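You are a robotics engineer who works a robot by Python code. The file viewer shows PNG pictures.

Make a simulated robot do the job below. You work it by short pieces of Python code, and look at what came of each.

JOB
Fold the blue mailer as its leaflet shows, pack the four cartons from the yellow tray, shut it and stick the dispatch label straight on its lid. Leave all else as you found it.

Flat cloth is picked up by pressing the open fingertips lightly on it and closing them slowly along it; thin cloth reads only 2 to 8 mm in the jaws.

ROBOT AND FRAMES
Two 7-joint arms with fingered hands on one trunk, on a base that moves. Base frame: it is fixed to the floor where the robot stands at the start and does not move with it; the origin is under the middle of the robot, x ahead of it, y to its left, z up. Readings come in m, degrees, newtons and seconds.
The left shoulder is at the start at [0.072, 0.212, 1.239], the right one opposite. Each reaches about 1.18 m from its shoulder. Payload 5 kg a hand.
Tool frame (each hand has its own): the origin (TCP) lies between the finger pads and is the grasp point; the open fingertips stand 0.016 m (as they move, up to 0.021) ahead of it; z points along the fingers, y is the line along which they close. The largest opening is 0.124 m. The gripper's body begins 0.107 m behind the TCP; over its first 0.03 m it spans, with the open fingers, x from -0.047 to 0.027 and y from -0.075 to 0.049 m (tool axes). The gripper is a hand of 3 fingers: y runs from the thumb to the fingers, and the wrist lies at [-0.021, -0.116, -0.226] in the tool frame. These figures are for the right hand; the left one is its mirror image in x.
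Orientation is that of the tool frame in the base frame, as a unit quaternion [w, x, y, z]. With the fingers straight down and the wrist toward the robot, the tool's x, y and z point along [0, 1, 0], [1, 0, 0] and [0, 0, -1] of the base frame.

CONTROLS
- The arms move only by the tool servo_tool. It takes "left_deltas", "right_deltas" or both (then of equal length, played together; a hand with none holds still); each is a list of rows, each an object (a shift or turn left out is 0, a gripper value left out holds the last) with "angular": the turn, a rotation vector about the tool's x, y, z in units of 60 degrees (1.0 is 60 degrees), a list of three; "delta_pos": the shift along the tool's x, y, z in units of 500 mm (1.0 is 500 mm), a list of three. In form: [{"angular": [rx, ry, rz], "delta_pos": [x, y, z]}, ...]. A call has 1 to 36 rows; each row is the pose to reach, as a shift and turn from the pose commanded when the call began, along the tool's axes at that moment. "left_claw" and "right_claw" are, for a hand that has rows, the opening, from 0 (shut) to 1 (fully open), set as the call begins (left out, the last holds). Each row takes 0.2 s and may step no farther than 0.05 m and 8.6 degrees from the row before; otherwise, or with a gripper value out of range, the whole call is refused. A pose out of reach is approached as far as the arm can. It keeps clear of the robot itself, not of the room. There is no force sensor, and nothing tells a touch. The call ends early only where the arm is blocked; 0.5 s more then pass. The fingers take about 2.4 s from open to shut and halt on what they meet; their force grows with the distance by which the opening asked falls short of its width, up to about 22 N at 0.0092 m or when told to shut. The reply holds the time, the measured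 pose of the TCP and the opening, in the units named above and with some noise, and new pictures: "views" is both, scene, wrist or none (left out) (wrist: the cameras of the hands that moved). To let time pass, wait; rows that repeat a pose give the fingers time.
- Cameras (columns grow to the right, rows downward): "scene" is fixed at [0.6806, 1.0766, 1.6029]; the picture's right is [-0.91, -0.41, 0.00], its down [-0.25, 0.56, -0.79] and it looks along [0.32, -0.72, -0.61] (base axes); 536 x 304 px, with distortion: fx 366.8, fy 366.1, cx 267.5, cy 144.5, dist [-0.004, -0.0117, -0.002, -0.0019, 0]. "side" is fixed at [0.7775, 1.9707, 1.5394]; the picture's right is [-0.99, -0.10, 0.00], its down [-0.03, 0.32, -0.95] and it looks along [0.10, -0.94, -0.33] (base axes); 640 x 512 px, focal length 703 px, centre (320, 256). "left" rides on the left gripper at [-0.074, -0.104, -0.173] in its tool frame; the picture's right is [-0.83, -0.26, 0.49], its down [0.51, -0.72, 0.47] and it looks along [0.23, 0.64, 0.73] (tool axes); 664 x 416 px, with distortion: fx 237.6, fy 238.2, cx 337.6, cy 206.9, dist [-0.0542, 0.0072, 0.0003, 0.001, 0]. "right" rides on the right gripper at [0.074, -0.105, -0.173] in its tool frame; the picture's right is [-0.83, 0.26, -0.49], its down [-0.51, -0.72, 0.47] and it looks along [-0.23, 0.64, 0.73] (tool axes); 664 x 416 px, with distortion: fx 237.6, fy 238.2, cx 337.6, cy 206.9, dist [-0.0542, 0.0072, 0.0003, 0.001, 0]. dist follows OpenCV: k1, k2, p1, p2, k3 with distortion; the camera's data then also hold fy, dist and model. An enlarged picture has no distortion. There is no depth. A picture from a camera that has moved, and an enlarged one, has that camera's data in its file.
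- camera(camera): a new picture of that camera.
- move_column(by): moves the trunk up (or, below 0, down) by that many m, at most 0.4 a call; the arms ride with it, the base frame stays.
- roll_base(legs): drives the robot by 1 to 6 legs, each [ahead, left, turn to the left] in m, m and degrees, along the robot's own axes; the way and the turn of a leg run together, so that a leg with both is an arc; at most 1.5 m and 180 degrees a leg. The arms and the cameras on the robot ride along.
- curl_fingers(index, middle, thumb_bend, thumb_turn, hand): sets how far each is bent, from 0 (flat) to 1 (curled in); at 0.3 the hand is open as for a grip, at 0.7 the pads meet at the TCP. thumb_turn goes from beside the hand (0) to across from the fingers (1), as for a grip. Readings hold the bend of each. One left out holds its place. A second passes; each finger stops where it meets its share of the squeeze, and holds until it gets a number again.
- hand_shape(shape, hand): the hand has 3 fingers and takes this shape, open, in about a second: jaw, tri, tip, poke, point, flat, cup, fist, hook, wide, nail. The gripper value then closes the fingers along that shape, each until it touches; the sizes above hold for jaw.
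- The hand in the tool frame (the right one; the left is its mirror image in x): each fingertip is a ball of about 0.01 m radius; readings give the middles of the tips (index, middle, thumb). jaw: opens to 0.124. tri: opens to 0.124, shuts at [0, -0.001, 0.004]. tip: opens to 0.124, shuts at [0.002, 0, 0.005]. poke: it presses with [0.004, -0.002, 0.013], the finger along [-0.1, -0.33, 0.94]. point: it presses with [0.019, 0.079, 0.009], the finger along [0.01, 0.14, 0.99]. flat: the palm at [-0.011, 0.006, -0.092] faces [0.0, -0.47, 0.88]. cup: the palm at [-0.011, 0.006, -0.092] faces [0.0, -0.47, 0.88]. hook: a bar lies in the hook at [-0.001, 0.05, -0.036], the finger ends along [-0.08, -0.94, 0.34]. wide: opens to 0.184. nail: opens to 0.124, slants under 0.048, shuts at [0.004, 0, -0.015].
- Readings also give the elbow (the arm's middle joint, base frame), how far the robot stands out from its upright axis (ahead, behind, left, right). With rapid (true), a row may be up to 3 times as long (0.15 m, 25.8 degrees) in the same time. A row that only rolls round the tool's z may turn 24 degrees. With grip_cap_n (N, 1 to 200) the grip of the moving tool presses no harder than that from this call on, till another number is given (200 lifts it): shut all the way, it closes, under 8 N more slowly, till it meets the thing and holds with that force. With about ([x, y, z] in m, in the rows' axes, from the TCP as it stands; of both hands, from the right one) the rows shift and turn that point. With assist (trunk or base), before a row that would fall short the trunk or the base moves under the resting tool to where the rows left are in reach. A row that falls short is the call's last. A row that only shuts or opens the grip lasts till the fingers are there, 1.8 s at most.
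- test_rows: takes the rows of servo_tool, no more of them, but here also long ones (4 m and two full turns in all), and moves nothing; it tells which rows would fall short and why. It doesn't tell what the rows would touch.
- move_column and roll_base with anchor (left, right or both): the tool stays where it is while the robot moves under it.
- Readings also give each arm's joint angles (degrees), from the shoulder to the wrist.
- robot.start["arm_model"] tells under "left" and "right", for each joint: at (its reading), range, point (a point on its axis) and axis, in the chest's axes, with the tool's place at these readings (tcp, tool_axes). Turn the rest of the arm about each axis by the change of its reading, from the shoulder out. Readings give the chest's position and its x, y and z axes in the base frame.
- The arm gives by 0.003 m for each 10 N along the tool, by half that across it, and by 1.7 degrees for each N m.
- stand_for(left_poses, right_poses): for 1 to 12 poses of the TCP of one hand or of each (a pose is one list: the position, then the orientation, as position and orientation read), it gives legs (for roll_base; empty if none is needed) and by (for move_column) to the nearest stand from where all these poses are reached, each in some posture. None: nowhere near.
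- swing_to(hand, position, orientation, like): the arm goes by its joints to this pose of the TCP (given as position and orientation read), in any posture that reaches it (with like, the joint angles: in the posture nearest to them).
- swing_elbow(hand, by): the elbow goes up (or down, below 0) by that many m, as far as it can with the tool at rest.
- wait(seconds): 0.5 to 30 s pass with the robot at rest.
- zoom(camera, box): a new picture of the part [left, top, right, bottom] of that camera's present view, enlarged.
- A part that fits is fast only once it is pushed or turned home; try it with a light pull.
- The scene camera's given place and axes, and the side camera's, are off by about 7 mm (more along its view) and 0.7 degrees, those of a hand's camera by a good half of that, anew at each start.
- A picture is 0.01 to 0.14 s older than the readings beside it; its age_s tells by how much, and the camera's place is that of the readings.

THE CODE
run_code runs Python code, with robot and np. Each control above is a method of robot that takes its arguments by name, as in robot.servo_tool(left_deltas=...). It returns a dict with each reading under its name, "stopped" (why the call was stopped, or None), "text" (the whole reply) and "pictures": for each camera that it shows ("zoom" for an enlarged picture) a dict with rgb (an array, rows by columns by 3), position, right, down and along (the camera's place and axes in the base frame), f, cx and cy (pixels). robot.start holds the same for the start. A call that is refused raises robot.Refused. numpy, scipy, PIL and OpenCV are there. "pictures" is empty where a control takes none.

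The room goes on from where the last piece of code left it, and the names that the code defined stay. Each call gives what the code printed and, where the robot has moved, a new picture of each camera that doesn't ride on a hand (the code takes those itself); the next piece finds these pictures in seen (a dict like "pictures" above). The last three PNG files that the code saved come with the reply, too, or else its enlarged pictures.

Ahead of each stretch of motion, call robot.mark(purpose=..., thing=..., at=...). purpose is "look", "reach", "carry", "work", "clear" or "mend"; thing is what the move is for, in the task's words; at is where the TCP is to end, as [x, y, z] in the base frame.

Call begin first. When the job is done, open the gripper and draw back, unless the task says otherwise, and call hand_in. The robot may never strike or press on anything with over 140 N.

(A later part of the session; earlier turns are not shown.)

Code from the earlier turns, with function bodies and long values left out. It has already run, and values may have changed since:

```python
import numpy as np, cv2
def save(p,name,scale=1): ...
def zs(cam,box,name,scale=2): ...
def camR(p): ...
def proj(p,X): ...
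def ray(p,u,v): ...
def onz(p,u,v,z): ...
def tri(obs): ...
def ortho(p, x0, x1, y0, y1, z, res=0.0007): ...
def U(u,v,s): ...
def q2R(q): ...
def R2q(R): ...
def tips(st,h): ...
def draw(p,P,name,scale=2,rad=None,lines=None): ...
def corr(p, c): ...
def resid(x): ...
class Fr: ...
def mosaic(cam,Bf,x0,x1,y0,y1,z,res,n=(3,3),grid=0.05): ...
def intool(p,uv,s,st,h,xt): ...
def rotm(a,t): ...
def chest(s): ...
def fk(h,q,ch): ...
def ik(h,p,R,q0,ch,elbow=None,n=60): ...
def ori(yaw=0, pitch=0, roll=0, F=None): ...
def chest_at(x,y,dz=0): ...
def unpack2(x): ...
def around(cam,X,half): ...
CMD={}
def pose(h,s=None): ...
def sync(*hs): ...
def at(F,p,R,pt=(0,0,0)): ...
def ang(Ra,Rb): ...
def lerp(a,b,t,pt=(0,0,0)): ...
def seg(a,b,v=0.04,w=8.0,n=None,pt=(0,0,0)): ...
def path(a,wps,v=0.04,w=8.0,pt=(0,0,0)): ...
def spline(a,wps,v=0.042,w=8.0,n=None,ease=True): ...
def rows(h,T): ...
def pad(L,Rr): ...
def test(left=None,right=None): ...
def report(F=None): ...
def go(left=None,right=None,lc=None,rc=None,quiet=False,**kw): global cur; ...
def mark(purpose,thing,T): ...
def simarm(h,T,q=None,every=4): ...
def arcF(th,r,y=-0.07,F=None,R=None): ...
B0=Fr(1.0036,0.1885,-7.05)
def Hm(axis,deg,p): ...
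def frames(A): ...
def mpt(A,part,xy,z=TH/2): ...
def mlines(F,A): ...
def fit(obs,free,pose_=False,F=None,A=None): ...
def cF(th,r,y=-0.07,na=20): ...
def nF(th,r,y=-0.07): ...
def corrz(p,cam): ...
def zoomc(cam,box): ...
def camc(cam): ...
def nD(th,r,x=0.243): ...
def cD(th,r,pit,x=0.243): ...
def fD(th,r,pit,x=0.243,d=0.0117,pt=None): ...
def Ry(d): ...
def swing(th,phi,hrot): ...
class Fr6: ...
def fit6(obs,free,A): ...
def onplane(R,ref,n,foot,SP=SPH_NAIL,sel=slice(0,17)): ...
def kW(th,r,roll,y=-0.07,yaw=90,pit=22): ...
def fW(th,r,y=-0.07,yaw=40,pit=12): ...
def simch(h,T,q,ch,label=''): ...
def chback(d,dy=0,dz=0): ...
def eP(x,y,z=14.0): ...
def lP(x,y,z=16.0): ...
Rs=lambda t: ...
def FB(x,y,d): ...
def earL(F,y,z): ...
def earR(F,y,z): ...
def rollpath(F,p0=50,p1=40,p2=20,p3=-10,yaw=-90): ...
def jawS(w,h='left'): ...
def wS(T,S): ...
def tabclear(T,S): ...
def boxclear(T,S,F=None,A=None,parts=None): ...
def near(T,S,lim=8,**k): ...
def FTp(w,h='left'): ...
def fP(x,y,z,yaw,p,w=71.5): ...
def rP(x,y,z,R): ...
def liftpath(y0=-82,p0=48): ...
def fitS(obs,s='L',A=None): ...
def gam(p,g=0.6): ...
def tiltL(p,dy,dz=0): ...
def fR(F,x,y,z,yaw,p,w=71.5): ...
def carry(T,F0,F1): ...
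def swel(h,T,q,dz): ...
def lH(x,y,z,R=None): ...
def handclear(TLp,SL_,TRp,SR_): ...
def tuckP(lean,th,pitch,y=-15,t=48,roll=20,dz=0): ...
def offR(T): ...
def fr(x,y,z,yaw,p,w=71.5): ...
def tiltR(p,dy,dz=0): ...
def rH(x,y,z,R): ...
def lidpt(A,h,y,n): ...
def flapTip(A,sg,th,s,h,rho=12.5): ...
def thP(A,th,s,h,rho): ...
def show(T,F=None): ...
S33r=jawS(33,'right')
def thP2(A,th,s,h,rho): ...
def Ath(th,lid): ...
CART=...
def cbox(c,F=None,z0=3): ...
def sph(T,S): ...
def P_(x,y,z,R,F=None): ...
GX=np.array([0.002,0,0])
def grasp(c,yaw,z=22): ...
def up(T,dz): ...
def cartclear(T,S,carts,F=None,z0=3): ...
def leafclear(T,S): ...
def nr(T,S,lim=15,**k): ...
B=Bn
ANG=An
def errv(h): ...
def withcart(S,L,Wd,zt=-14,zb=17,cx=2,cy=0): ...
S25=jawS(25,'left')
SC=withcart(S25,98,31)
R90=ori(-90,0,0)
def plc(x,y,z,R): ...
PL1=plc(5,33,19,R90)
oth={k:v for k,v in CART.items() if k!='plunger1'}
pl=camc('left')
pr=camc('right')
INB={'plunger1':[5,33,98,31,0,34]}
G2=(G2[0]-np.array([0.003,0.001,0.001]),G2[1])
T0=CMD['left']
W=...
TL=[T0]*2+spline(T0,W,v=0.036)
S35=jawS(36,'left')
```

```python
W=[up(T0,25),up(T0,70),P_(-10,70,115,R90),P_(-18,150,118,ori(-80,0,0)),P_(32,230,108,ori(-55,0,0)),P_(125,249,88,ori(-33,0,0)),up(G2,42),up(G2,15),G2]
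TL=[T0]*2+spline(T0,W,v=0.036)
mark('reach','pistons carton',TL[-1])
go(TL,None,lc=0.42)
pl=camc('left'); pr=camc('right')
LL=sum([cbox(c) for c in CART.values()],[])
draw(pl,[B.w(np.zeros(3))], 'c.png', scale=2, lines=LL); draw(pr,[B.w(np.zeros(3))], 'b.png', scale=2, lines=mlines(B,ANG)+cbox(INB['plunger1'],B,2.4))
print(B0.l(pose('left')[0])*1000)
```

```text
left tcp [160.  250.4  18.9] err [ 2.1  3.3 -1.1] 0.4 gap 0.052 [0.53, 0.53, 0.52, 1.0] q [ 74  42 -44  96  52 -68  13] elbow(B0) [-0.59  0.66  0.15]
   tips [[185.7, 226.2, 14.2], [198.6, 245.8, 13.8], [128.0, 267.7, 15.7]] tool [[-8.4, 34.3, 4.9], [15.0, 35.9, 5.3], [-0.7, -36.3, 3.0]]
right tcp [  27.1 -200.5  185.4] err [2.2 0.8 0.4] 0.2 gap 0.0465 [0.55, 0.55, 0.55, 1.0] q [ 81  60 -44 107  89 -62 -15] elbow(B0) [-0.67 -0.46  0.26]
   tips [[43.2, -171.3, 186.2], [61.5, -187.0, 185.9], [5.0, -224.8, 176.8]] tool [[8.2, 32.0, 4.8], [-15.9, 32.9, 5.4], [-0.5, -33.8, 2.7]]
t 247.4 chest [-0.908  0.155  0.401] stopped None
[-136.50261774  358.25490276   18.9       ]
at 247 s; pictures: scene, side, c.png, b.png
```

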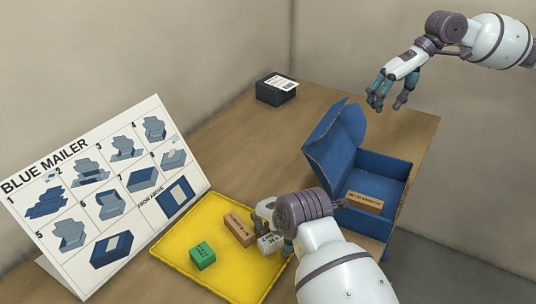

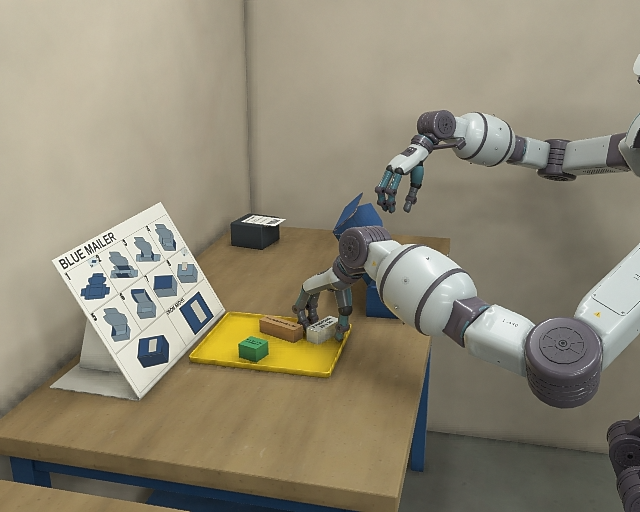

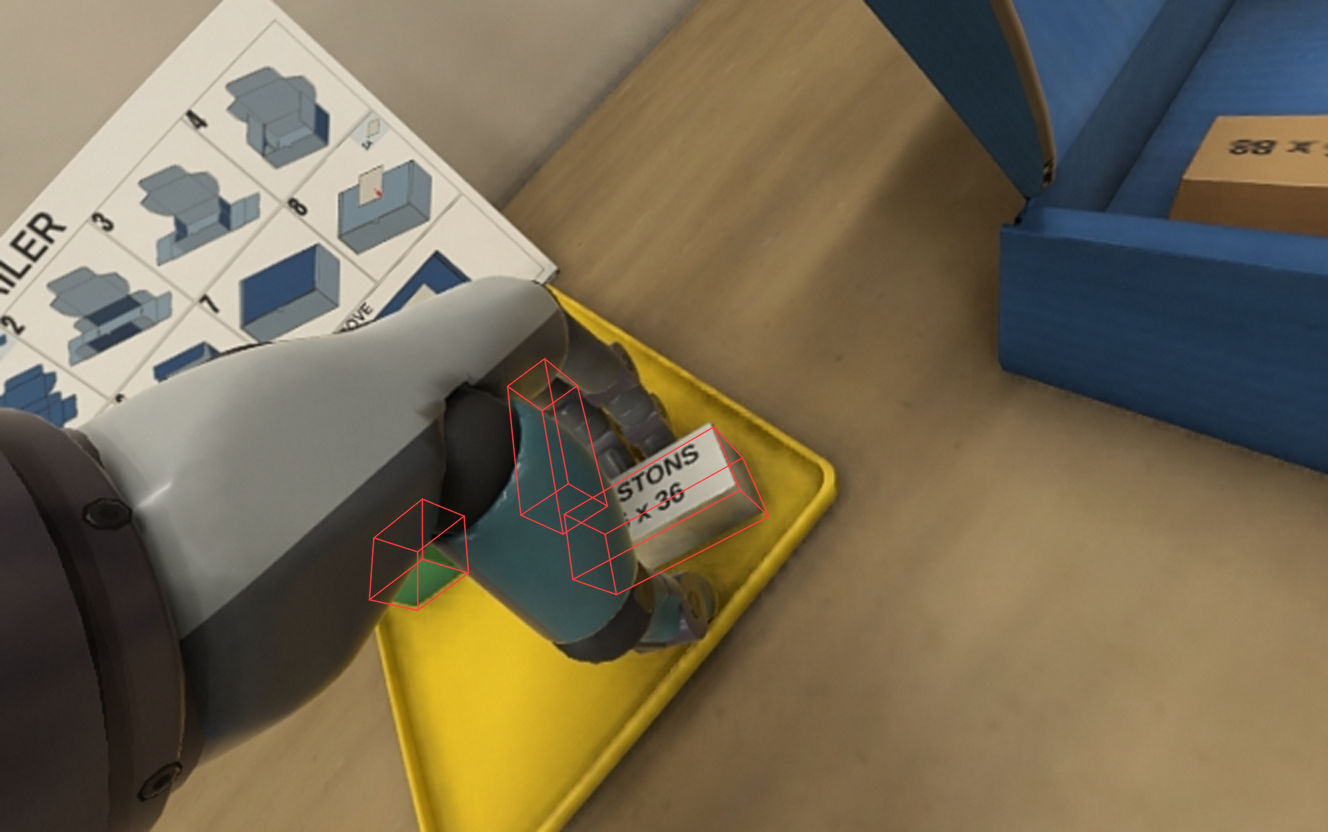

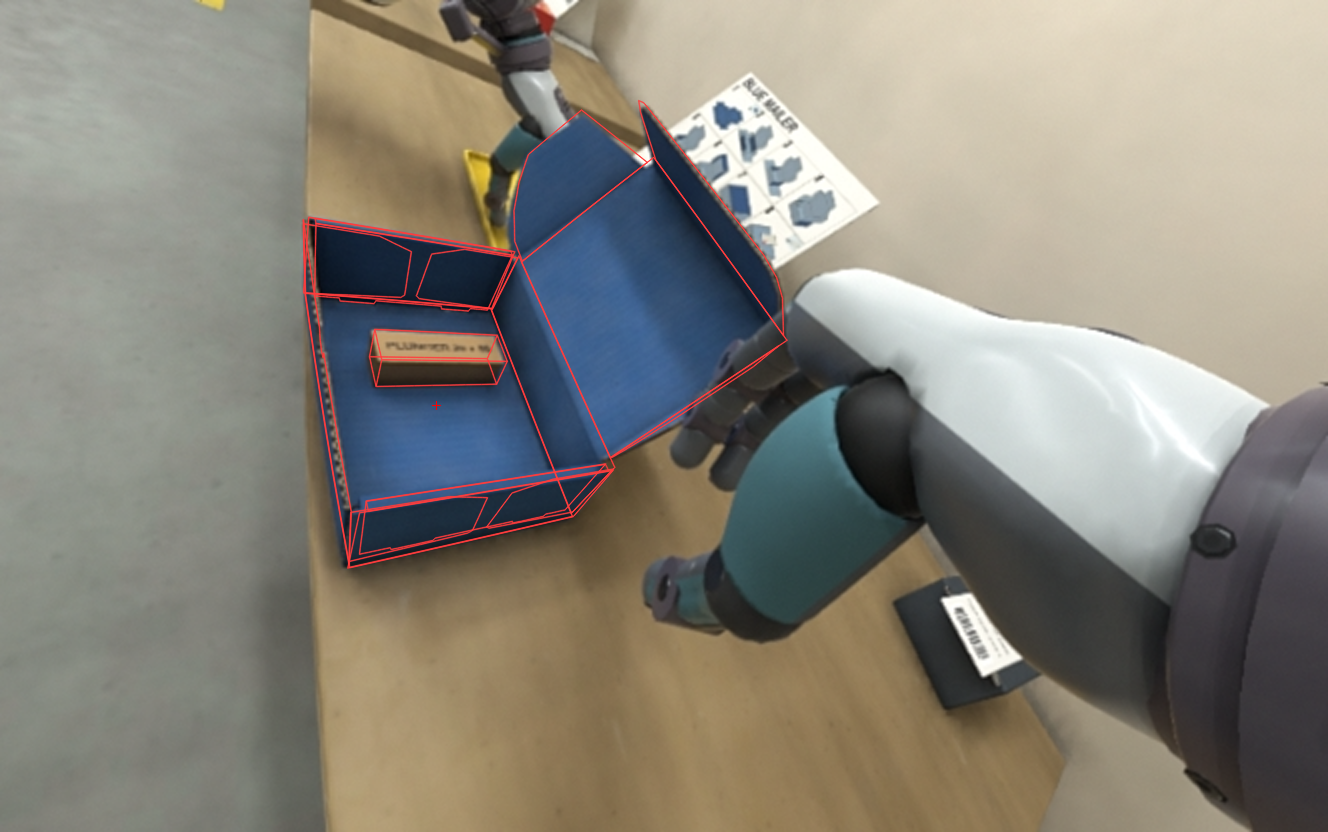

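```python
G2c=(G2[0]+np.array([0.001,-0.001,0.002]),G2[1])
S26=jawS(26,'left'); SC=withcart(S26,82,32.5,zb=18)
PL2=plc(3,-31,20,R90)
W=[up(G2c,25),P_(140,249,80,ori(-33,0,0)),P_(35,232,125,ori(-60,0,0)),P_(-20,150,130,ori(-84,0,0)),plc(-14,40,128,R90),plc(-2,-26,105,R90),plc(3,-31,60,R90)]
TL=spline(G2c,W,v=0.036)+[plc(3,-31,38,R90),plc(3,-31,25,R90),PL2]
oth={k:v for k,v in CART.items() if k!='pistons'}
worst=99
for T in TL:
    a=nr(T,SC,18); b={k:v for k,v in cartclear(T,SC,oth).items() if v[0]<15}; c={k:v for k,v in cartclear(T,SC,INB,B).items() if v[0]<15}
    print(np.round(B.l(T[0])*1000),a,b,c,handclear(T,SC,pose('right'),S33r)[0])
simarm('left',TL,every=4)
mark('reach','pistons carton',G2c)
go([G2c]*4,None,lc=0.1)
print(B0.l(pose('left')[0])*1000)
```

```text
[159. 246.  40.] {} {'plunger2': (14.6, 66)} {} 365
[147. 249.  72.] {} {} {} 374
[123. 248.  93.] {} {} {} 365
[ 91. 244. 109.] {} {} {} 349
[ 58. 238. 120.] {} {} {} 336
[ 31. 231. 125.] {} {} {} 326
[  7. 211. 128.] {} {} {} 306
[-13. 180. 129.] {} {} {} 279
[-20. 149. 130.] {} {} {} 249
[-19. 116. 130.] {} {} {} 217
[-18.  80. 129.] {} {} {} 181
[-16.  45. 128.] {} {} {} 147
[-12.   6. 123.] {} {} {} 111
[ -5. -24. 108.] {} {} {} 84
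[ -1. -30.  81.] {} {} {} 80
[  1. -31.  60.] {} {} {} 82
[  1. -31.  38.] {'base': (16.6, 26)} {} {'plunger1': (14.0, 12)} 90
[  1. -31.  25.] {'base': (3.6, 26)} {} {'plunger1': (6.2, 13)} 96
[  1. -31.  20.] {'base': (-1.4, 26)} {} {'plunger1': (4.8, 13)} 98
0 [ 75.  42. -44.  96.  52. -70.  13.] 0.0 elbow [-0.59  0.66  0.16] fore [-0.38  0.52  0.22]
4 [ 76.  49. -41. 108.  72. -75.  -4.] 0.0 elbow [-0.61  0.71  0.2 ] fore [-0.42  0.55  0.29]
8 [ 79.  43. -45. 111.  85. -81. -24.] 0.0 elbow [-0.58  0.67  0.18] fore [-0.42  0.48  0.29]
12 [ 84.  27. -52. 103.  79. -81. -23.] 0.0 elbow [-0.5   0.56  0.17] fore [-0.37  0.35  0.28]
16 [ 80.  24. -55.  97.  74. -76. -27.] 0.0 elbow [-0.51  0.53  0.14] fore [-0.36  0.32  0.21]
18 [ 79.  24. -56.  96.  73. -74. -28.] 0.0 elbow [-0.52  0.53  0.13] fore [-0.36  0.32  0.2 ]
left tcp [159.6 249.4  21.2] err [ 0.7  3.2 -0.8] 0.3 gap 0.0276 [0.61, 0.61, 0.6, 1.0] q [ 74  42 -44  96  52 -68  13] elbow(B0) [-0.59  0.66  0.15]
   tips [[175.3, 230.9, 16.4], [187.6, 252.5, 16.5], [137.3, 260.5, 18.3]] tool [[-8.4, 22.7, 4.9], [16.5, 22.8, 4.8], [-1.3, -24.9, 2.8]]
right tcp [  26.8 -200.2  185.2] err [1.9 1.1 0.2] 0.1 gap 0.0465 [0.55, 0.55, 0.55, 1.0] q [ 81  60 -44 107  89 -62 -15] elbow(B0) [-0.68 -0.46  0.26]
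   tips [[42.9, -171.0, 186.0], [61.2, -186.7, 185.6], [4.7, -224.5, 176.7]] tool [[8.2, 32.0, 4.8], [-15.9, 32.9, 5.4], [-0.5, -33.8, 2.7]]
t 249.4 chest [-0.907  0.154  0.4  ] stopped None
[-136.77685805  357.21336915   21.2       ]
at 249 s; pictures: scene, side
```

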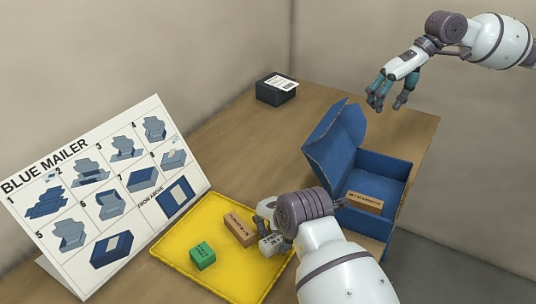

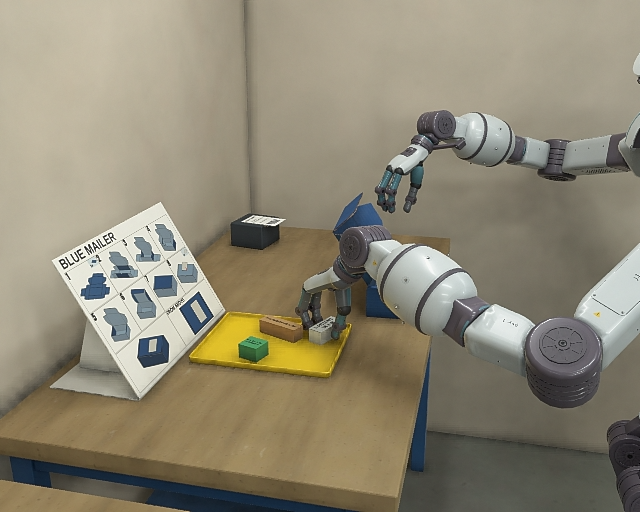

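```python
mark('carry','pistons carton',TL[-1])
go(TL,None)
pl=camc('left'); pr=camc('right')
INB['pistons']=[5,-29,82,31.5,0,34]
LB=sum([cbox(c,B,2.4) for c in INB.values()],[])
draw(pl,[B.w(np.zeros(3))], 'c.png', scale=2, lines=mlines(B,ANG)+LB); draw(pr,[B.w(np.zeros(3))], 'b.png', scale=2, lines=mlines(B,ANG)+LB)
```

```text
left tcp [  1.4 -29.   20.7] err [0.4 2.  0.7] 0.4 gap 0.0274 [0.62, 0.61, 0.6, 1.0] q [ 79  24 -56  97  74 -75 -28] elbow(B0) [-0.52  0.53  0.13]
   tips [[-5.9, -51.6, 16.4], [17.0, -52.1, 15.9], [-0.0, -4.1, 17.8]] tool [[-7.4, 22.5, 4.4], [15.5, 23.2, 4.9], [-1.3, -24.9, 2.8]]
right tcp [  26.9 -200.4  185.1] err [2.  0.9 0.1] 0.1 gap 0.0465 [0.55, 0.55, 0.55, 1.0] q [ 81  60 -44 108  89 -62 -15] elbow(B0) [-0.67 -0.47  0.26]
   tips [[43.0, -171.2, 185.9], [61.3, -186.9, 185.5], [4.8, -224.7, 176.6]] tool [[8.2, 32.0, 4.8], [-15.9, 32.9, 5.4], [-0.5, -33.8, 2.7]]
t 253.6 chest [-0.907  0.154  0.401] stopped None
at 254 s; pictures: scene, side, c.png, b.png
```

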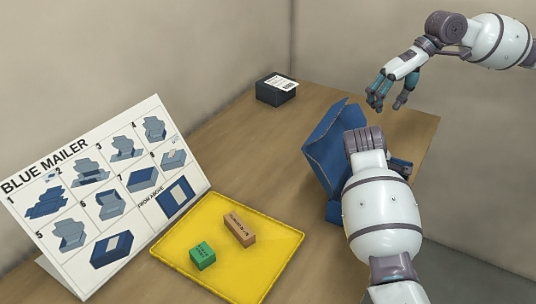

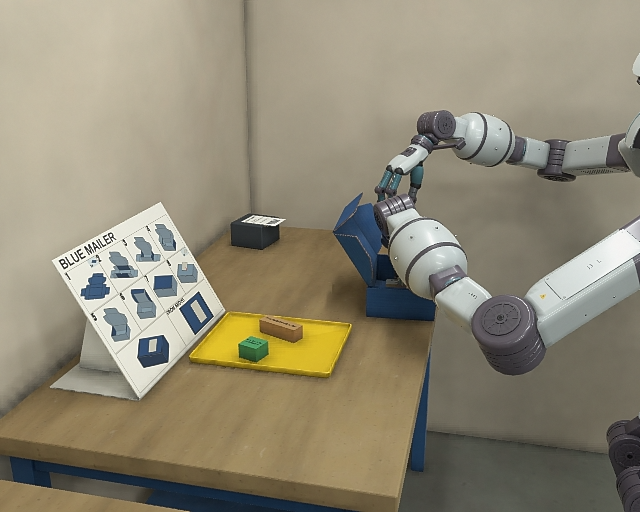

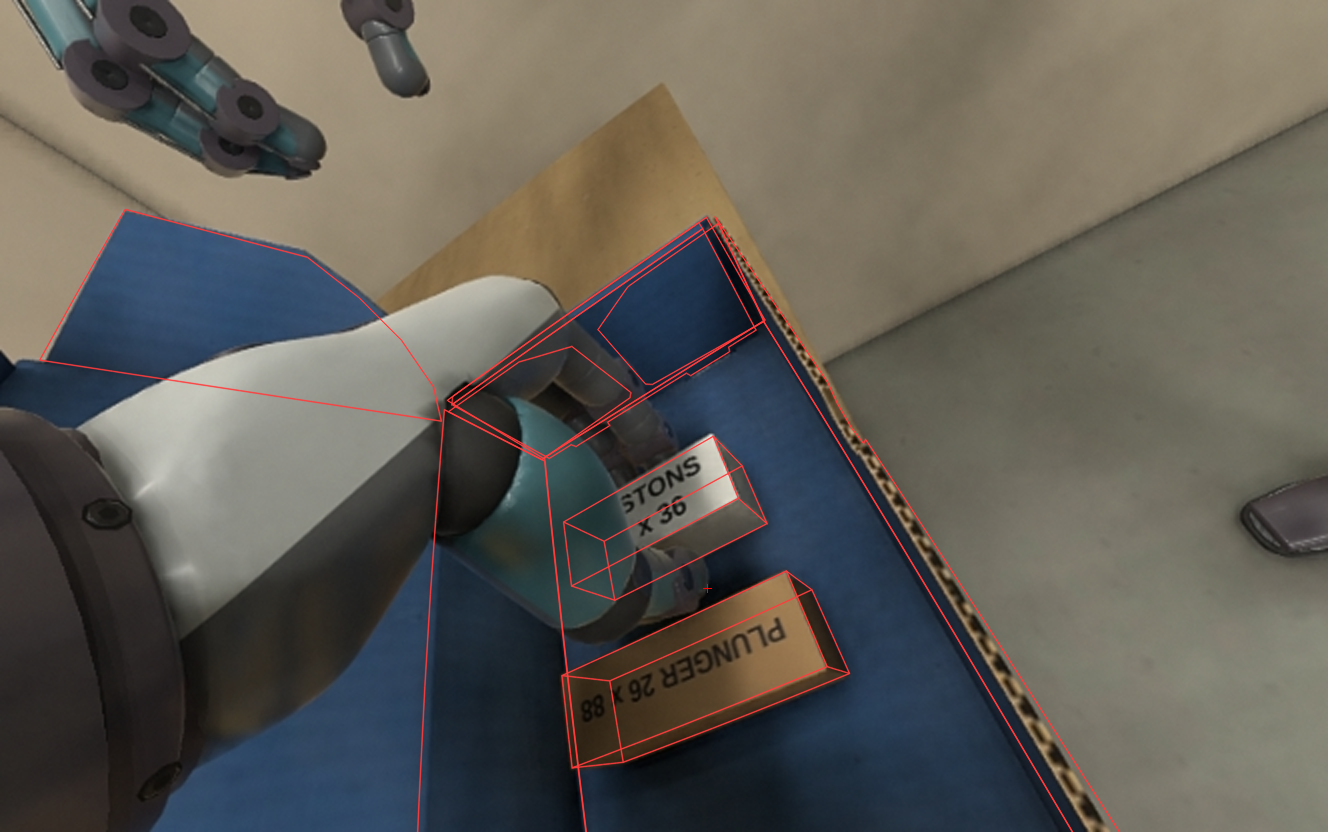

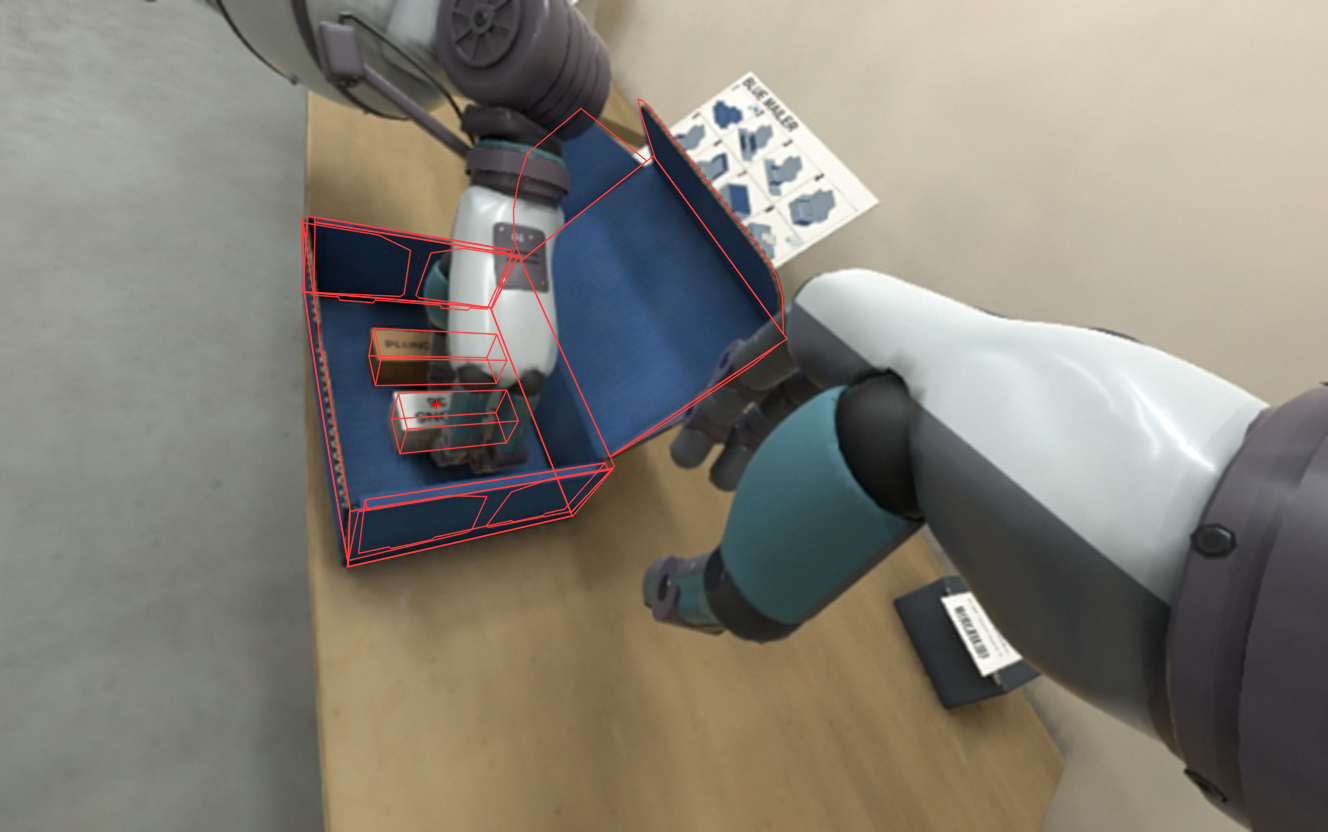

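```python
del CART['pistons']
def jawS2(w,h='left'):
    S=jawS(w,h).copy()
    if w>33:
        ex=(w-33)*(0.60-0.28)/1000
        for o in (0,6):
            S[o+3,1]+=ex; S[o+2,1]+=ex*0.8; S[o+1,1]+=ex*0.5; S[o+4,1]+=ex*0.5
    return S
S70=jawS2(70); print(np.round(S70[:16]*1000))
G3=grasp(CART['plunger2'],-22.3,z=28); G3=(G3[0]-np.array([0.002,0.002,0.0]),G3[1])
T0=CMD['left']
TLa=[T0]*2+spline(T0,[up(T0,25),up(T0,60),P_(-5,-22,108,R90)],v=0.036)
W=[P_(-18,60,122,R90),P_(-22,160,122,ori(-80,0,0)),P_(40,245,112,ori(-55,0,0)),P_(190,260,92,ori(-32,0,0)),up(G3,42),up(G3,15),G3]
TL=spline(TLa[-1],W,v=0.038)
for T in TL:
    print(np.round(B.l(T[0])*1000),nr(T,S70,18),{k:v for k,v in cartclear(T,S70,CART).items() if v[0]<20},leafclear(T,S70)[0])
simarm('left',TLa+TL,every=4)
```

```text
[[  -9.   70.    5.   10.]
 [  -9.   73.  -13.   12.]
 [  -9.   74.  -28.   10.]
 [  -9.   74.  -43.   12.]
 [ -11.   57.  -72.   11.]
 [ -11.   40. -100.   14.]
 [  16.   70.    5.   10.]
 [  16.   73.  -13.   12.]
 [  16.   74.  -28.   10.]
 [  16.   74.  -43.   12.]
 [  14.   57.  -72.   11.]
 [  14.   40. -100.   14.]
 [  -0.  -70.    3.   10.]
 [  -0.  -68.  -17.   12.]
 [  -0.  -65.  -37.   11.]
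 [  -2.  -63.  -57.   16.]]
[ -9.  -4. 113.] {} {} 429
[-15.  33. 120.] {} {} 432
[-18.  70. 122.] {} {} 434
[-20. 110. 122.] {} {} 428
[-22. 147. 122.] {} {} 418
[-19. 180. 121.] {} {} 404
[ -1. 214. 118.] {'dL': (15.9, 9)} {} 377
[ 25. 239. 114.] {'dL': (15.9, 3)} {} 347
[ 53. 247. 110.] {} {} 315
[ 88. 252. 106.] {} {} 279
[128. 256. 102.] {} {} 238
[169. 259.  96.] {} {} 197
[208. 260.  89.] {} {} 157
[250. 255.  77.] {} {} 114
[255. 254.  47.] {} {'plunger2': (11.4, 6)} 96
[255. 254.  28.] {} {'plunger2': (9.3, 13)} 88
0 [ 79.  24. -56.  96.  73. -75. -28.] 0.0 elbow [-0.52  0.53  0.13] fore [-0.36  0.32  0.2 ]
4 [ 84.  24. -54.  99.  76. -79. -24.] 0.0 elbow [-0.5   0.53  0.16] fore [-0.36  0.32  0.26]
8 [ 82.  34. -49. 107.  82. -82. -25.] 0.0 elbow [-0.53  0.61  0.17] fore [-0.39  0.41  0.28]
12 [ 74.  50. -41. 114.  79. -76. -13.] 0.0 elbow [-0.62  0.71  0.19] fore [-0.45  0.54  0.28]
16 [ 78.  46. -42. 100.  64. -73.   3.] 0.0 elbow [-0.59  0.69  0.19] fore [-0.39  0.54  0.27]
20 [ 82.  35. -45.  79.  53. -68.   7.] 0.0 elbow [-0.53  0.61  0.18] fore [-0.3   0.51  0.24]
21 [ 81.  35. -45.  78.  52. -66.   6.] 0.0 elbow [-0.54  0.61  0.17] fore [-0.3   0.5   0.22]
at 254 s; pictures: none, as the robot has not moved
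```

```python
mark('clear','pistons carton',TLa[-1])
go(TLa,None,lc=0.33,quiet=True)
W=[P_(-18,60,122,R90),P_(-26,160,122,ori(-80,0,0)),P_(36,250,112,ori(-55,0,0)),P_(190,260,92,ori(-32,0,0)),up(G3,42),up(G3,15),G3]
TL=spline(TLa[-1],W,v=0.038)
mark('reach','second plunger carton',TL[-1])
go(TL,None,lc=0.94)
pl=camc('left'); pr=camc('right')
LL=sum([cbox(c) for c in CART.values()],[])
draw(pl,[B.w(np.zeros(3))], 'c.png', scale=2, lines=LL); draw(pr,[B.w(np.zeros(3))], 'b.png', scale=2, lines=mlines(B,ANG)+LB)
print(B0.l(pose('left')[0])*1000)
```

```text
left tcp [255.3 256.7  29.7] err [0.5 2.3 1.7] 0.2 gap 0.1168 [0.32, 0.32, 0.33, 0.98] q [ 81  35 -45  78  53 -66   6] elbow(B0) [-0.54  0.62  0.17]
   tips [[311.0, 217.8, 24.7], [323.5, 240.5, 25.1], [193.2, 288.0, 26.9]] tool [[-9.9, 67.2, 5.2], [16.0, 68.3, 4.8], [0.2, -69.5, 2.6]]
right tcp [  26.7 -200.3  185.5] err [1.8 1.  0.5] 0.2 gap 0.0465 [0.55, 0.55, 0.55, 1.0] q [ 81  60 -44 108  89 -62 -15] elbow(B0) [-0.67 -0.46  0.26]
   tips [[42.8, -171.1, 186.3], [61.1, -186.8, 186.0], [4.6, -224.6, 176.9]] tool [[8.2, 32.0, 4.8], [-15.9, 32.9, 5.4], [-0.5, -33.8, 2.7]]
t 259.8 chest [-0.907  0.155  0.399] stopped None
[-41.93330316 371.6632859   29.7       ]
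at 260 s; pictures: scene, side, c.png, b.png
```

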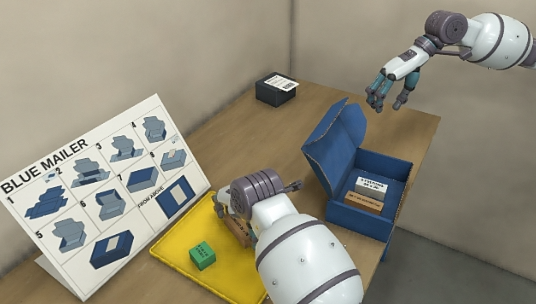

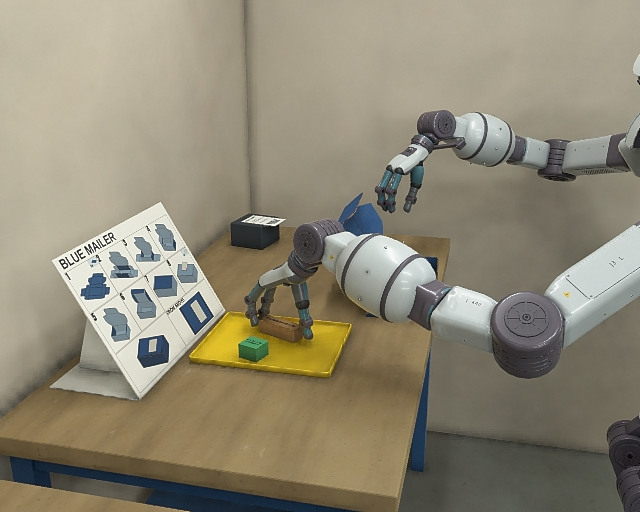

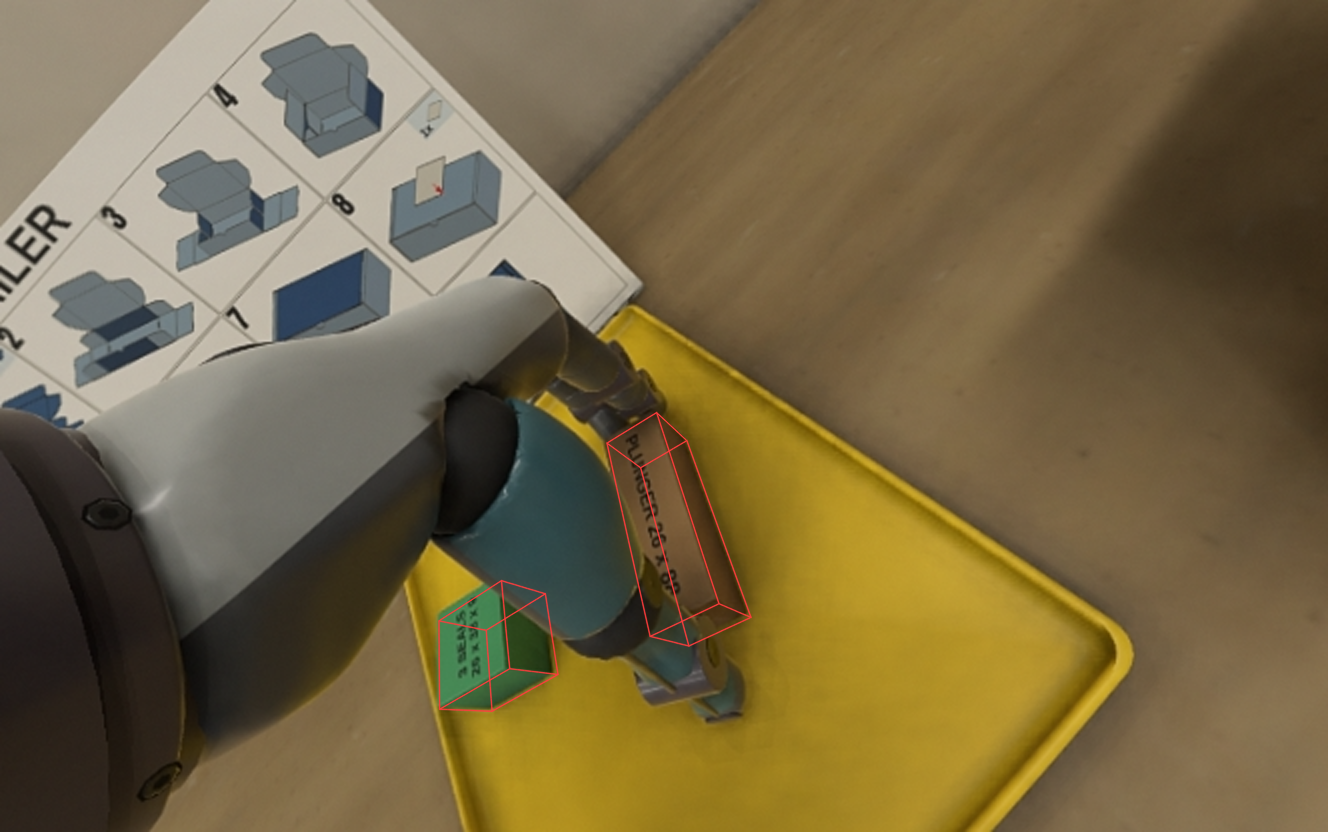

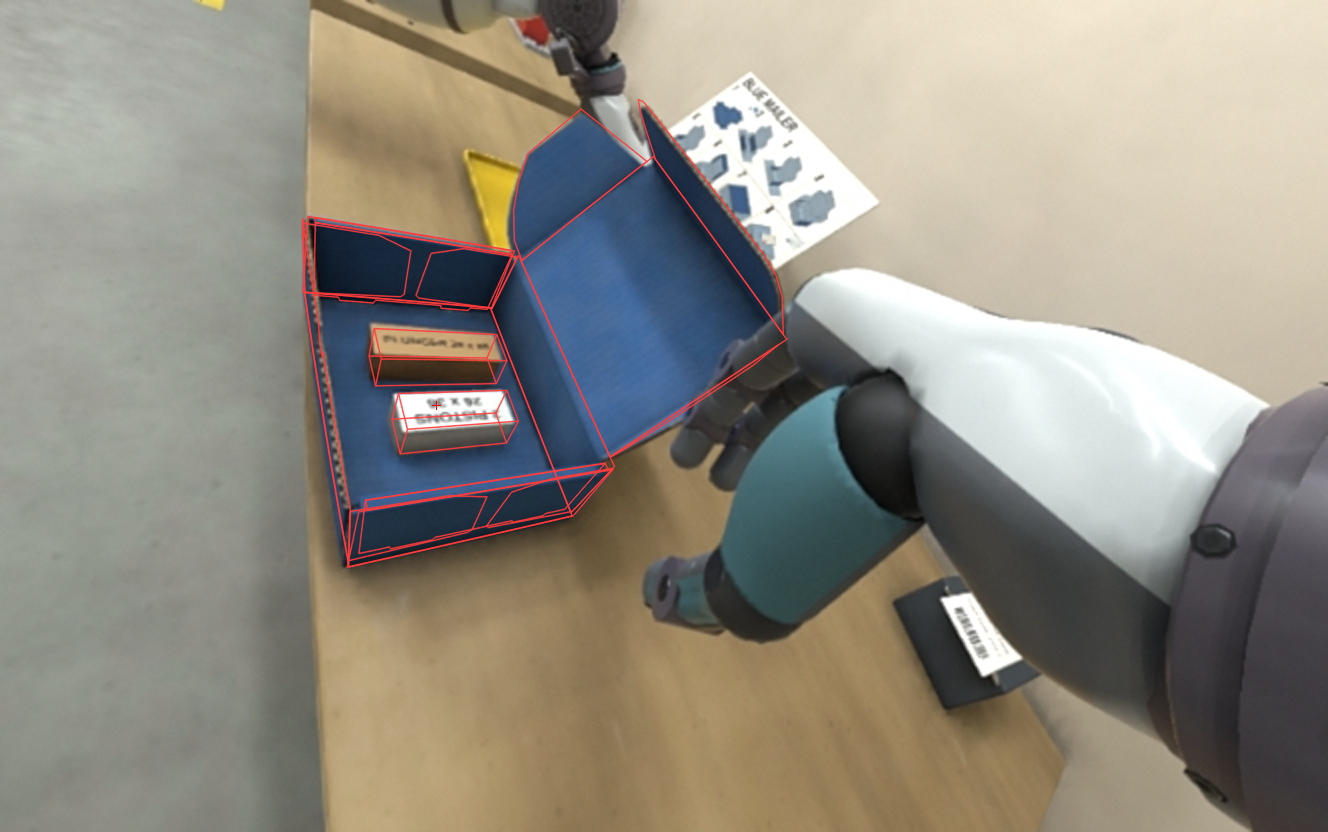

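```python
G3c=(G3[0]+G3[1]@np.array([-0.001,0.0015,0.0015]),G3[1])
mark('reach','second plunger carton',G3c)
go([G3c]*4,None,lc=0.62)
T=pose('left'); print(B0.l(T[0])*1000)
pz=zoomc('side',[235,265,335,350])
S59=jawS2(58)
draw(pz,wS(T,S59)[:18],'a.png',scale=2,rad=None,lines=LL)
im=cv2.resize(pz['rgb'],None,fx=2,fy=2,interpolation=cv2.INTER_CUBIC).copy()
for X,r in zip(wS(T,S59)[:18],S59[:18,3]):
    u=(proj(pz,X)[0]+0.5)*2-0.5; rr=2*pz['f']*r/((X-pz['position'])@pz['along'])
    cv2.circle(im,(int(u[0]),int(u[1])),int(rr),(255,255,0),1,cv2.LINE_AA)
from PIL import Image
Image.fromarray(im).save('a.png')
```

```text
left tcp [254.9 255.3  27. ] err [-0.7  2.5  0.5] 0.2 gap 0.0963 [0.39, 0.39, 0.39, 0.99] q [ 81  35 -46  78  52 -66   7] elbow(B0) [-0.53  0.62  0.17]
   tips [[301.6, 221.9, 21.8], [312.6, 243.3, 22.0], [205.1, 279.8, 22.4]] tool [[-9.0, 56.7, 5.3], [15.1, 56.9, 5.2], [-0.4, -55.6, 4.4]]
right tcp [  26.7 -200.3  185.2] err [1.8 1.  0.2] 0.2 gap 0.0465 [0.55, 0.55, 0.55, 1.0] q [ 81  60 -44 108  89 -62 -15] elbow(B0) [-0.67 -0.46  0.26]
   tips [[42.8, -171.1, 186.0], [61.1, -186.8, 185.7], [4.6, -224.6, 176.6]] tool [[8.2, 32.0, 4.8], [-15.9, 32.9, 5.4], [-0.5, -33.8, 2.7]]
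t 261.1 chest [-0.907  0.155  0.399] stopped None
[-42.15844928 370.22477653  27.        ]
at 261 s; pictures: scene, side, a.png
```

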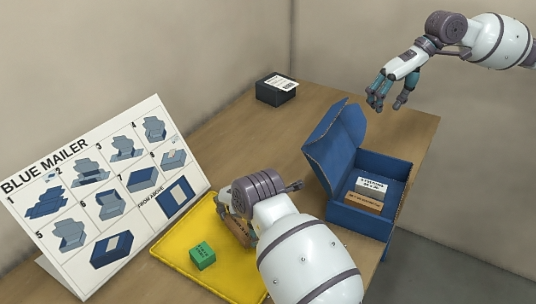

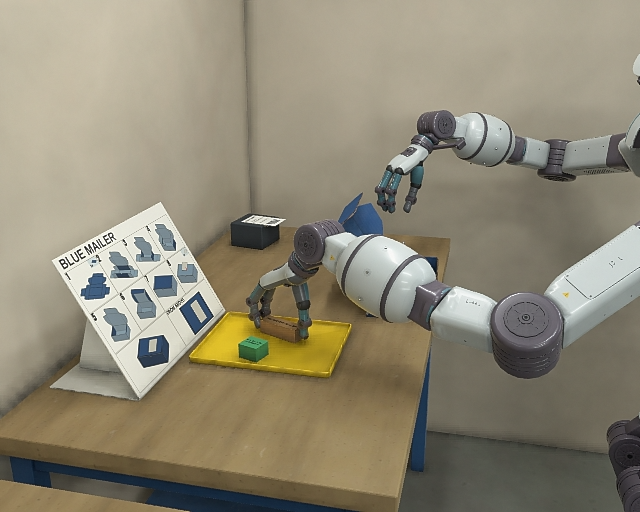

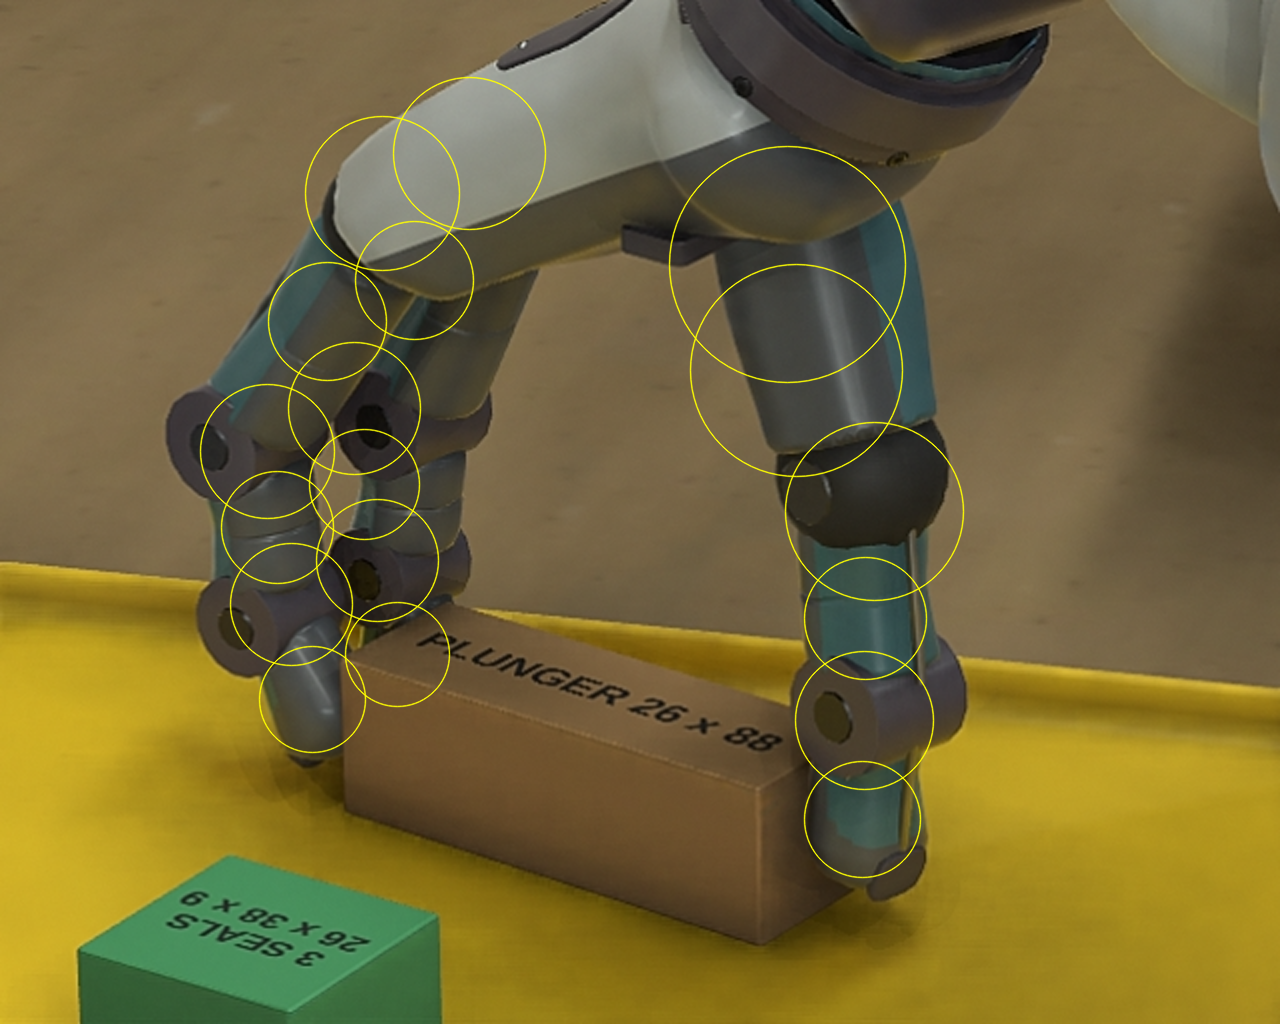

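```python
def ray(p,u,v):
    return p['position'], (np.array(p['along'])+np.array(p['right'])*(u-p['cx'])/p['f']+np.array(p['down'])*(v-p['cy'])/p['f'])
def ontool(p,uv,sc,T,x):
    o,d=ray(p,(uv[0]+0.5)/sc-0.5,(uv[1]+0.5)/sc-0.5); o=T[1].T@(np.array(o)-T[0]); d=T[1].T@d
    t=(x/1000-o[0])/d[0]; return np.round((o+t*d)*1000,1)
for nm,uv,x in [('PIP axle',(208,445),26.5),('PIP outer',(166,432),26),('DIP axle',(236,628),26.5),('DIP outer',(197,618),26),('iPIP axle',(374,422),2),('iDIP axle',(365,580),2),('th axle',(832,716),12),('th outer far',(967,690),-12),('th outer near',(875,725),11.5),('th ball',(947,480),-5),('th nail',(925,865),-4),('cart top near L',(345,655),19),('cart top near R',(760,788),19),('cart bot R',(762,944),19)]:
    print(nm,ontool(pz,uv,2,T,x))
```

```text
PIP axle [ 26.5  72.7 -46.5]
PIP outer [ 26.   83.4 -46.3]
DIP axle [ 26.5  67.2 -11.1]
DIP outer [ 26.   77.1 -10.3]
iPIP axle [  2.   53.4 -47.6]
iDIP axle [  2.   56.4 -14.8]
th axle [ 12.  -60.1 -22.6]
th outer far [-12.  -72.4 -22.1]
th outer near [ 11.5 -69.2 -23.2]
th ball [ -5.  -72.9 -65.7]
th nail [ -4.  -68.9  10.5]
cart top near L [19.  47.2 -8.2]
cart top near R [ 19.  -49.2  -8.1]
cart bot R [ 19.  -49.4  22.7]
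at 261 s; pictures: none, as the robot has not moved
```

```python
Se=jawS2(57).copy()
Se[7]=[0.016,0.0672,-0.011,0.010]; Se[8]=[0.016,0.070,-0.029,0.0095]; Se[9]=[0.016,0.0727,-0.0465,0.0107]; Se[10]=[0.014,0.058,-0.072,0.012]
Se[13]=[0,-0.061,-0.022,0.0115]; Se[14]=[0,-0.060,-0.043,0.011]; Se[15]=[-0.003,-0.058,-0.066,0.015]
def withcart2(S,Lx,Ly,cx,cy,zt,zb):
    ex=[[cx+x,cy+y,z,4.5] for x in (-Lx/2+4,0,Lx/2-4) for y in np.linspace(-Ly/2+4,Ly/2-4,7) for z in (zt+4,zb-4)]
    return np.vstack([S,np.array(ex)/1000])
SC=withcart2(Se,31,97,3.5,-1,-8,23.5)
R0=ori(0,0,0)
T0=CMD['left']
PL3=P_(-4.5,-76.5,26,R0)
W=[up(T0,28),P_(200,258,95,ori(-24,0,0)),P_(40,250,128,ori(-18,0,0)),P_(-38,170,135,ori(-12,0,0)),P_(-32,40,135,ori(-5,0,0)),P_(-14,-60,125,R0),P_(-5.5,-77,92,R0),P_(-5.5,-77.5,72,R0)]
TL=spline(T0,W,v=0.036)
oth={k:v for k,v in CART.items() if k!='plunger2'}
for T in TL+[up(PL3,25),PL3]:
    a=nr(T,SC,18); b={k:v for k,v in cartclear(T,SC,oth).items() if v[0]<15}; c={k:v for k,v in cartclear(T,SC,INB,B).items() if v[0]<15}
    print(np.round(B.l(T[0])*1000),a,b,c,handclear(T,SC,pose('right'),S33r)[0])
simarm('left',TL+[PL3],every=3)
```

```text
[256. 253.  45.] {} {} {} 370
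[245. 255.  72.] {} {} {} 368
[209. 258.  91.] {} {} {} 366
[177. 257. 103.] {} {} {} 362
[142. 255. 112.] {} {} {} 361
[106. 253. 119.] {} {} {} 362
[ 70. 252. 124.] {} {} {} 367
[ 39. 250. 128.] {} {} {} 363
[  7. 236. 131.] {} {} {} 350
[-23. 207. 134.] {} {} {} 324
[-38. 175. 135.] {} {} {} 295
[-37. 145. 135.] {} {} {} 266
[-35. 110. 135.] {} {} {} 233
[-34.  73. 135.] {} {} {} 197
[-32.  37. 135.] {} {} {} 163
[-27.  -1. 134.] {} {} {} 126
[-20. -37. 130.] {} {} {} 90
[-13. -63. 123.] {} {} {} 65
[ -5. -77.  90.] {'F': (13.1, 12)} {} {} 56
[ -5. -77.  72.] {'F': (9.3, 12), 'K': (13.3, 7), 'lid': (13.3, 7), 'aR': (17.5, 1), 'bR': (17.3, 0)} {} {} 59
[ -4. -76.  51.] {'F': (5.6, 13), 'K': (9.2, 8), 'lid': (9.2, 8), 'bR': (16.8, 1)} {} {'pistons': (10.8, 6)} 64
[ -4. -76.  26.] {'base': (-0.4, 26), 'F': (4.1, 13), 'K': (4.1, 9), 'lid': (4.3, 9), 'aR': (16.4, 3), 'bR': (15.8, 3)} {} {'pistons': (7.0, 6)} 73
0 [ 83.  35. -45.  78.  53. -68.   7.] 0.0 elbow [-0.53  0.61  0.18] fore [-0.3   0.5   0.23]
3 [ 80.  42. -43.  96.  51. -76.  20.] 0.0 elbow [-0.57  0.66  0.19] fore [-0.36  0.52  0.27]
6 [ 75.  48. -42. 115.  49. -83.  34.] 0.0 elbow [-0.61  0.7   0.19] fore [-0.44  0.52  0.28]
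9 [ 74.  47. -43. 129.  44. -93.  49.] 0.0 elbow [-0.61  0.7   0.17] fore [-0.5   0.48  0.29]
12 [  79.   34.  -50.  128.   35. -105.   60.] 0.0 elbow [-0.55  0.61  0.15] fore [-0.48  0.38  0.28]
15 [  83.   20.  -57.  119.   28. -111.   67.] 0.0 elbow [-0.49  0.49  0.15] fore [-0.45  0.27  0.27]
18 [  83.   12.  -62.  108.   22. -108.   71.] 0.0 elbow [-0.48  0.43  0.14] fore [-0.43  0.19  0.24]
20 [  79.   13.  -65.  106.   18. -103.   72.] 0.0 elbow [-0.5   0.44  0.11] fore [-0.44  0.19  0.2 ]
at 261 s; pictures: none, as the robot has not moved
```

```python
W=[up(T0,28),P_(200,258,95,ori(-27,0,0)),P_(40,250,124,ori(-27,0,0)),P_(-36,170,126,ori(-25,0,0)),P_(-30,40,124,ori(-16,0,0)),P_(-13,-58,116,ori(-3,0,0)),P_(-5.5,-77,92,R0),P_(-5.5,-77.5,72,R0)]
TL=spline(T0,W,v=0.036)
for T in TL:
    a=nr(T,SC,18)
    if a: print(np.round(B.l(T[0])*1000),a)
simarm('left',TL+[PL3],every=3)
r=test(TL+[PL3],None)
```

```text
[ -5. -77.  89.] {'F': (13.0, 12)}
[ -5. -77.  72.] {'F': (9.3, 12), 'K': (13.3, 7), 'lid': (13.3, 7), 'aR': (17.5, 1), 'bR': (17.3, 0)}
0 [ 83.  35. -45.  78.  53. -68.   7.] 0.0 elbow [-0.53  0.61  0.18] fore [-0.3   0.5   0.23]
3 [ 81.  42. -43.  95.  54. -75.  15.] 0.0 elbow [-0.57  0.66  0.19] fore [-0.36  0.52  0.27]
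6 [ 75.  49. -41. 113.  54. -79.  25.] 0.0 elbow [-0.62  0.71  0.19] fore [-0.44  0.53  0.28]
9 [ 73.  50. -42. 127.  50. -85.  37.] 0.0 elbow [-0.63  0.71  0.18] fore [-0.5   0.51  0.28]
12 [ 77.  38. -49. 127.  41. -95.  48.] 0.0 elbow [-0.57  0.63  0.15] fore [-0.48  0.41  0.27]
15 [  81.   23.  -56.  120.   30. -105.   59.] 0.0 elbow [-0.51  0.52  0.14] fore [-0.45  0.29  0.26]
18 [  82.   11.  -61.  108.   21. -109.   70.] 0.0 elbow [-0.49  0.42  0.13] fore [-0.43  0.19  0.24]
20 [  78.   13.  -64.  106.   17. -103.   71.] 0.0 elbow [-0.51  0.44  0.11] fore [-0.44  0.19  0.19]
every row is in reach
left fingertips at the last pose, as now bent (base frame): [[0.789, 0.232, 0.872], [0.79, 0.256, 0.872], [0.676, 0.246, 0.872]]
at 261 s; pictures: scene, side
```

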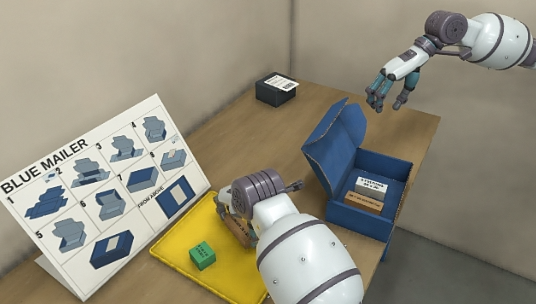

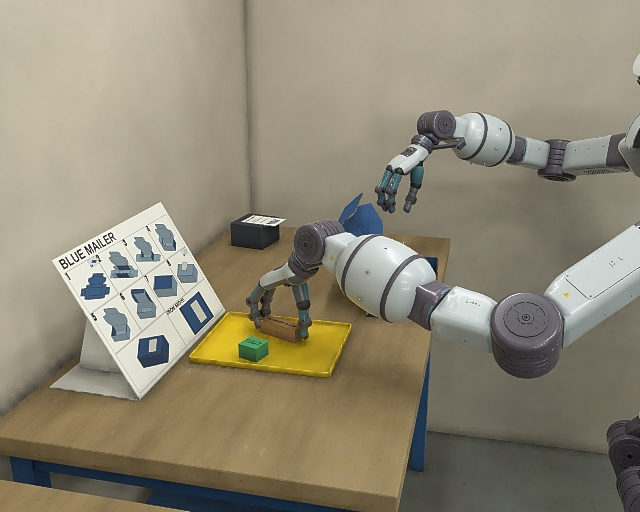

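```python
mark('carry','second plunger carton',PL3)
go(TL,None)
pl=camc('left'); pr=camc('right')
draw(pl,[B.w(np.zeros(3))], 'c.png', scale=2, lines=mlines(B,ANG)); draw(pr,[B.w(np.zeros(3))], 'b.png', scale=2, lines=mlines(B,ANG))
pd=zoomc('side',[345,220,455,330]); draw(pd,[B.w(np.zeros(3))], 'a.png', scale=2, lines=mlines(B,ANG))
```

```text
left tcp [ -4.  -75.1  72.1] err [1.5 2.4 0.1] 0.1 gap 0.0955 [0.39, 0.39, 0.4, 0.99] q [  83   13  -65  108   22 -106   73] elbow(B0) [-0.48  0.44  0.14]
   tips [[52.9, -82.8, 67.1], [54.0, -59.1, 66.8], [-59.6, -75.4, 67.7]] tool [[-7.6, 56.9, 5.0], [16.1, 58.0, 5.3], [-0.4, -55.6, 4.4]]
right tcp [  26.9 -199.8  185.6] err [2.  1.5 0.6] 0.2 gap 0.0465 [0.55, 0.55, 0.55, 1.0] q [ 81  60 -44 108  89 -62 -15] elbow(B0) [-0.67 -0.46  0.26]
   tips [[43.1, -170.6, 186.4], [61.3, -186.3, 186.1], [4.9, -224.1, 177.0]] tool [[8.2, 32.0, 4.8], [-15.9, 32.9, 5.4], [-0.5, -33.8, 2.7]]
t 265.6 chest [-0.907  0.155  0.399] stopped None
at 266 s; pictures: scene, side, c.png, b.png, a.png
```

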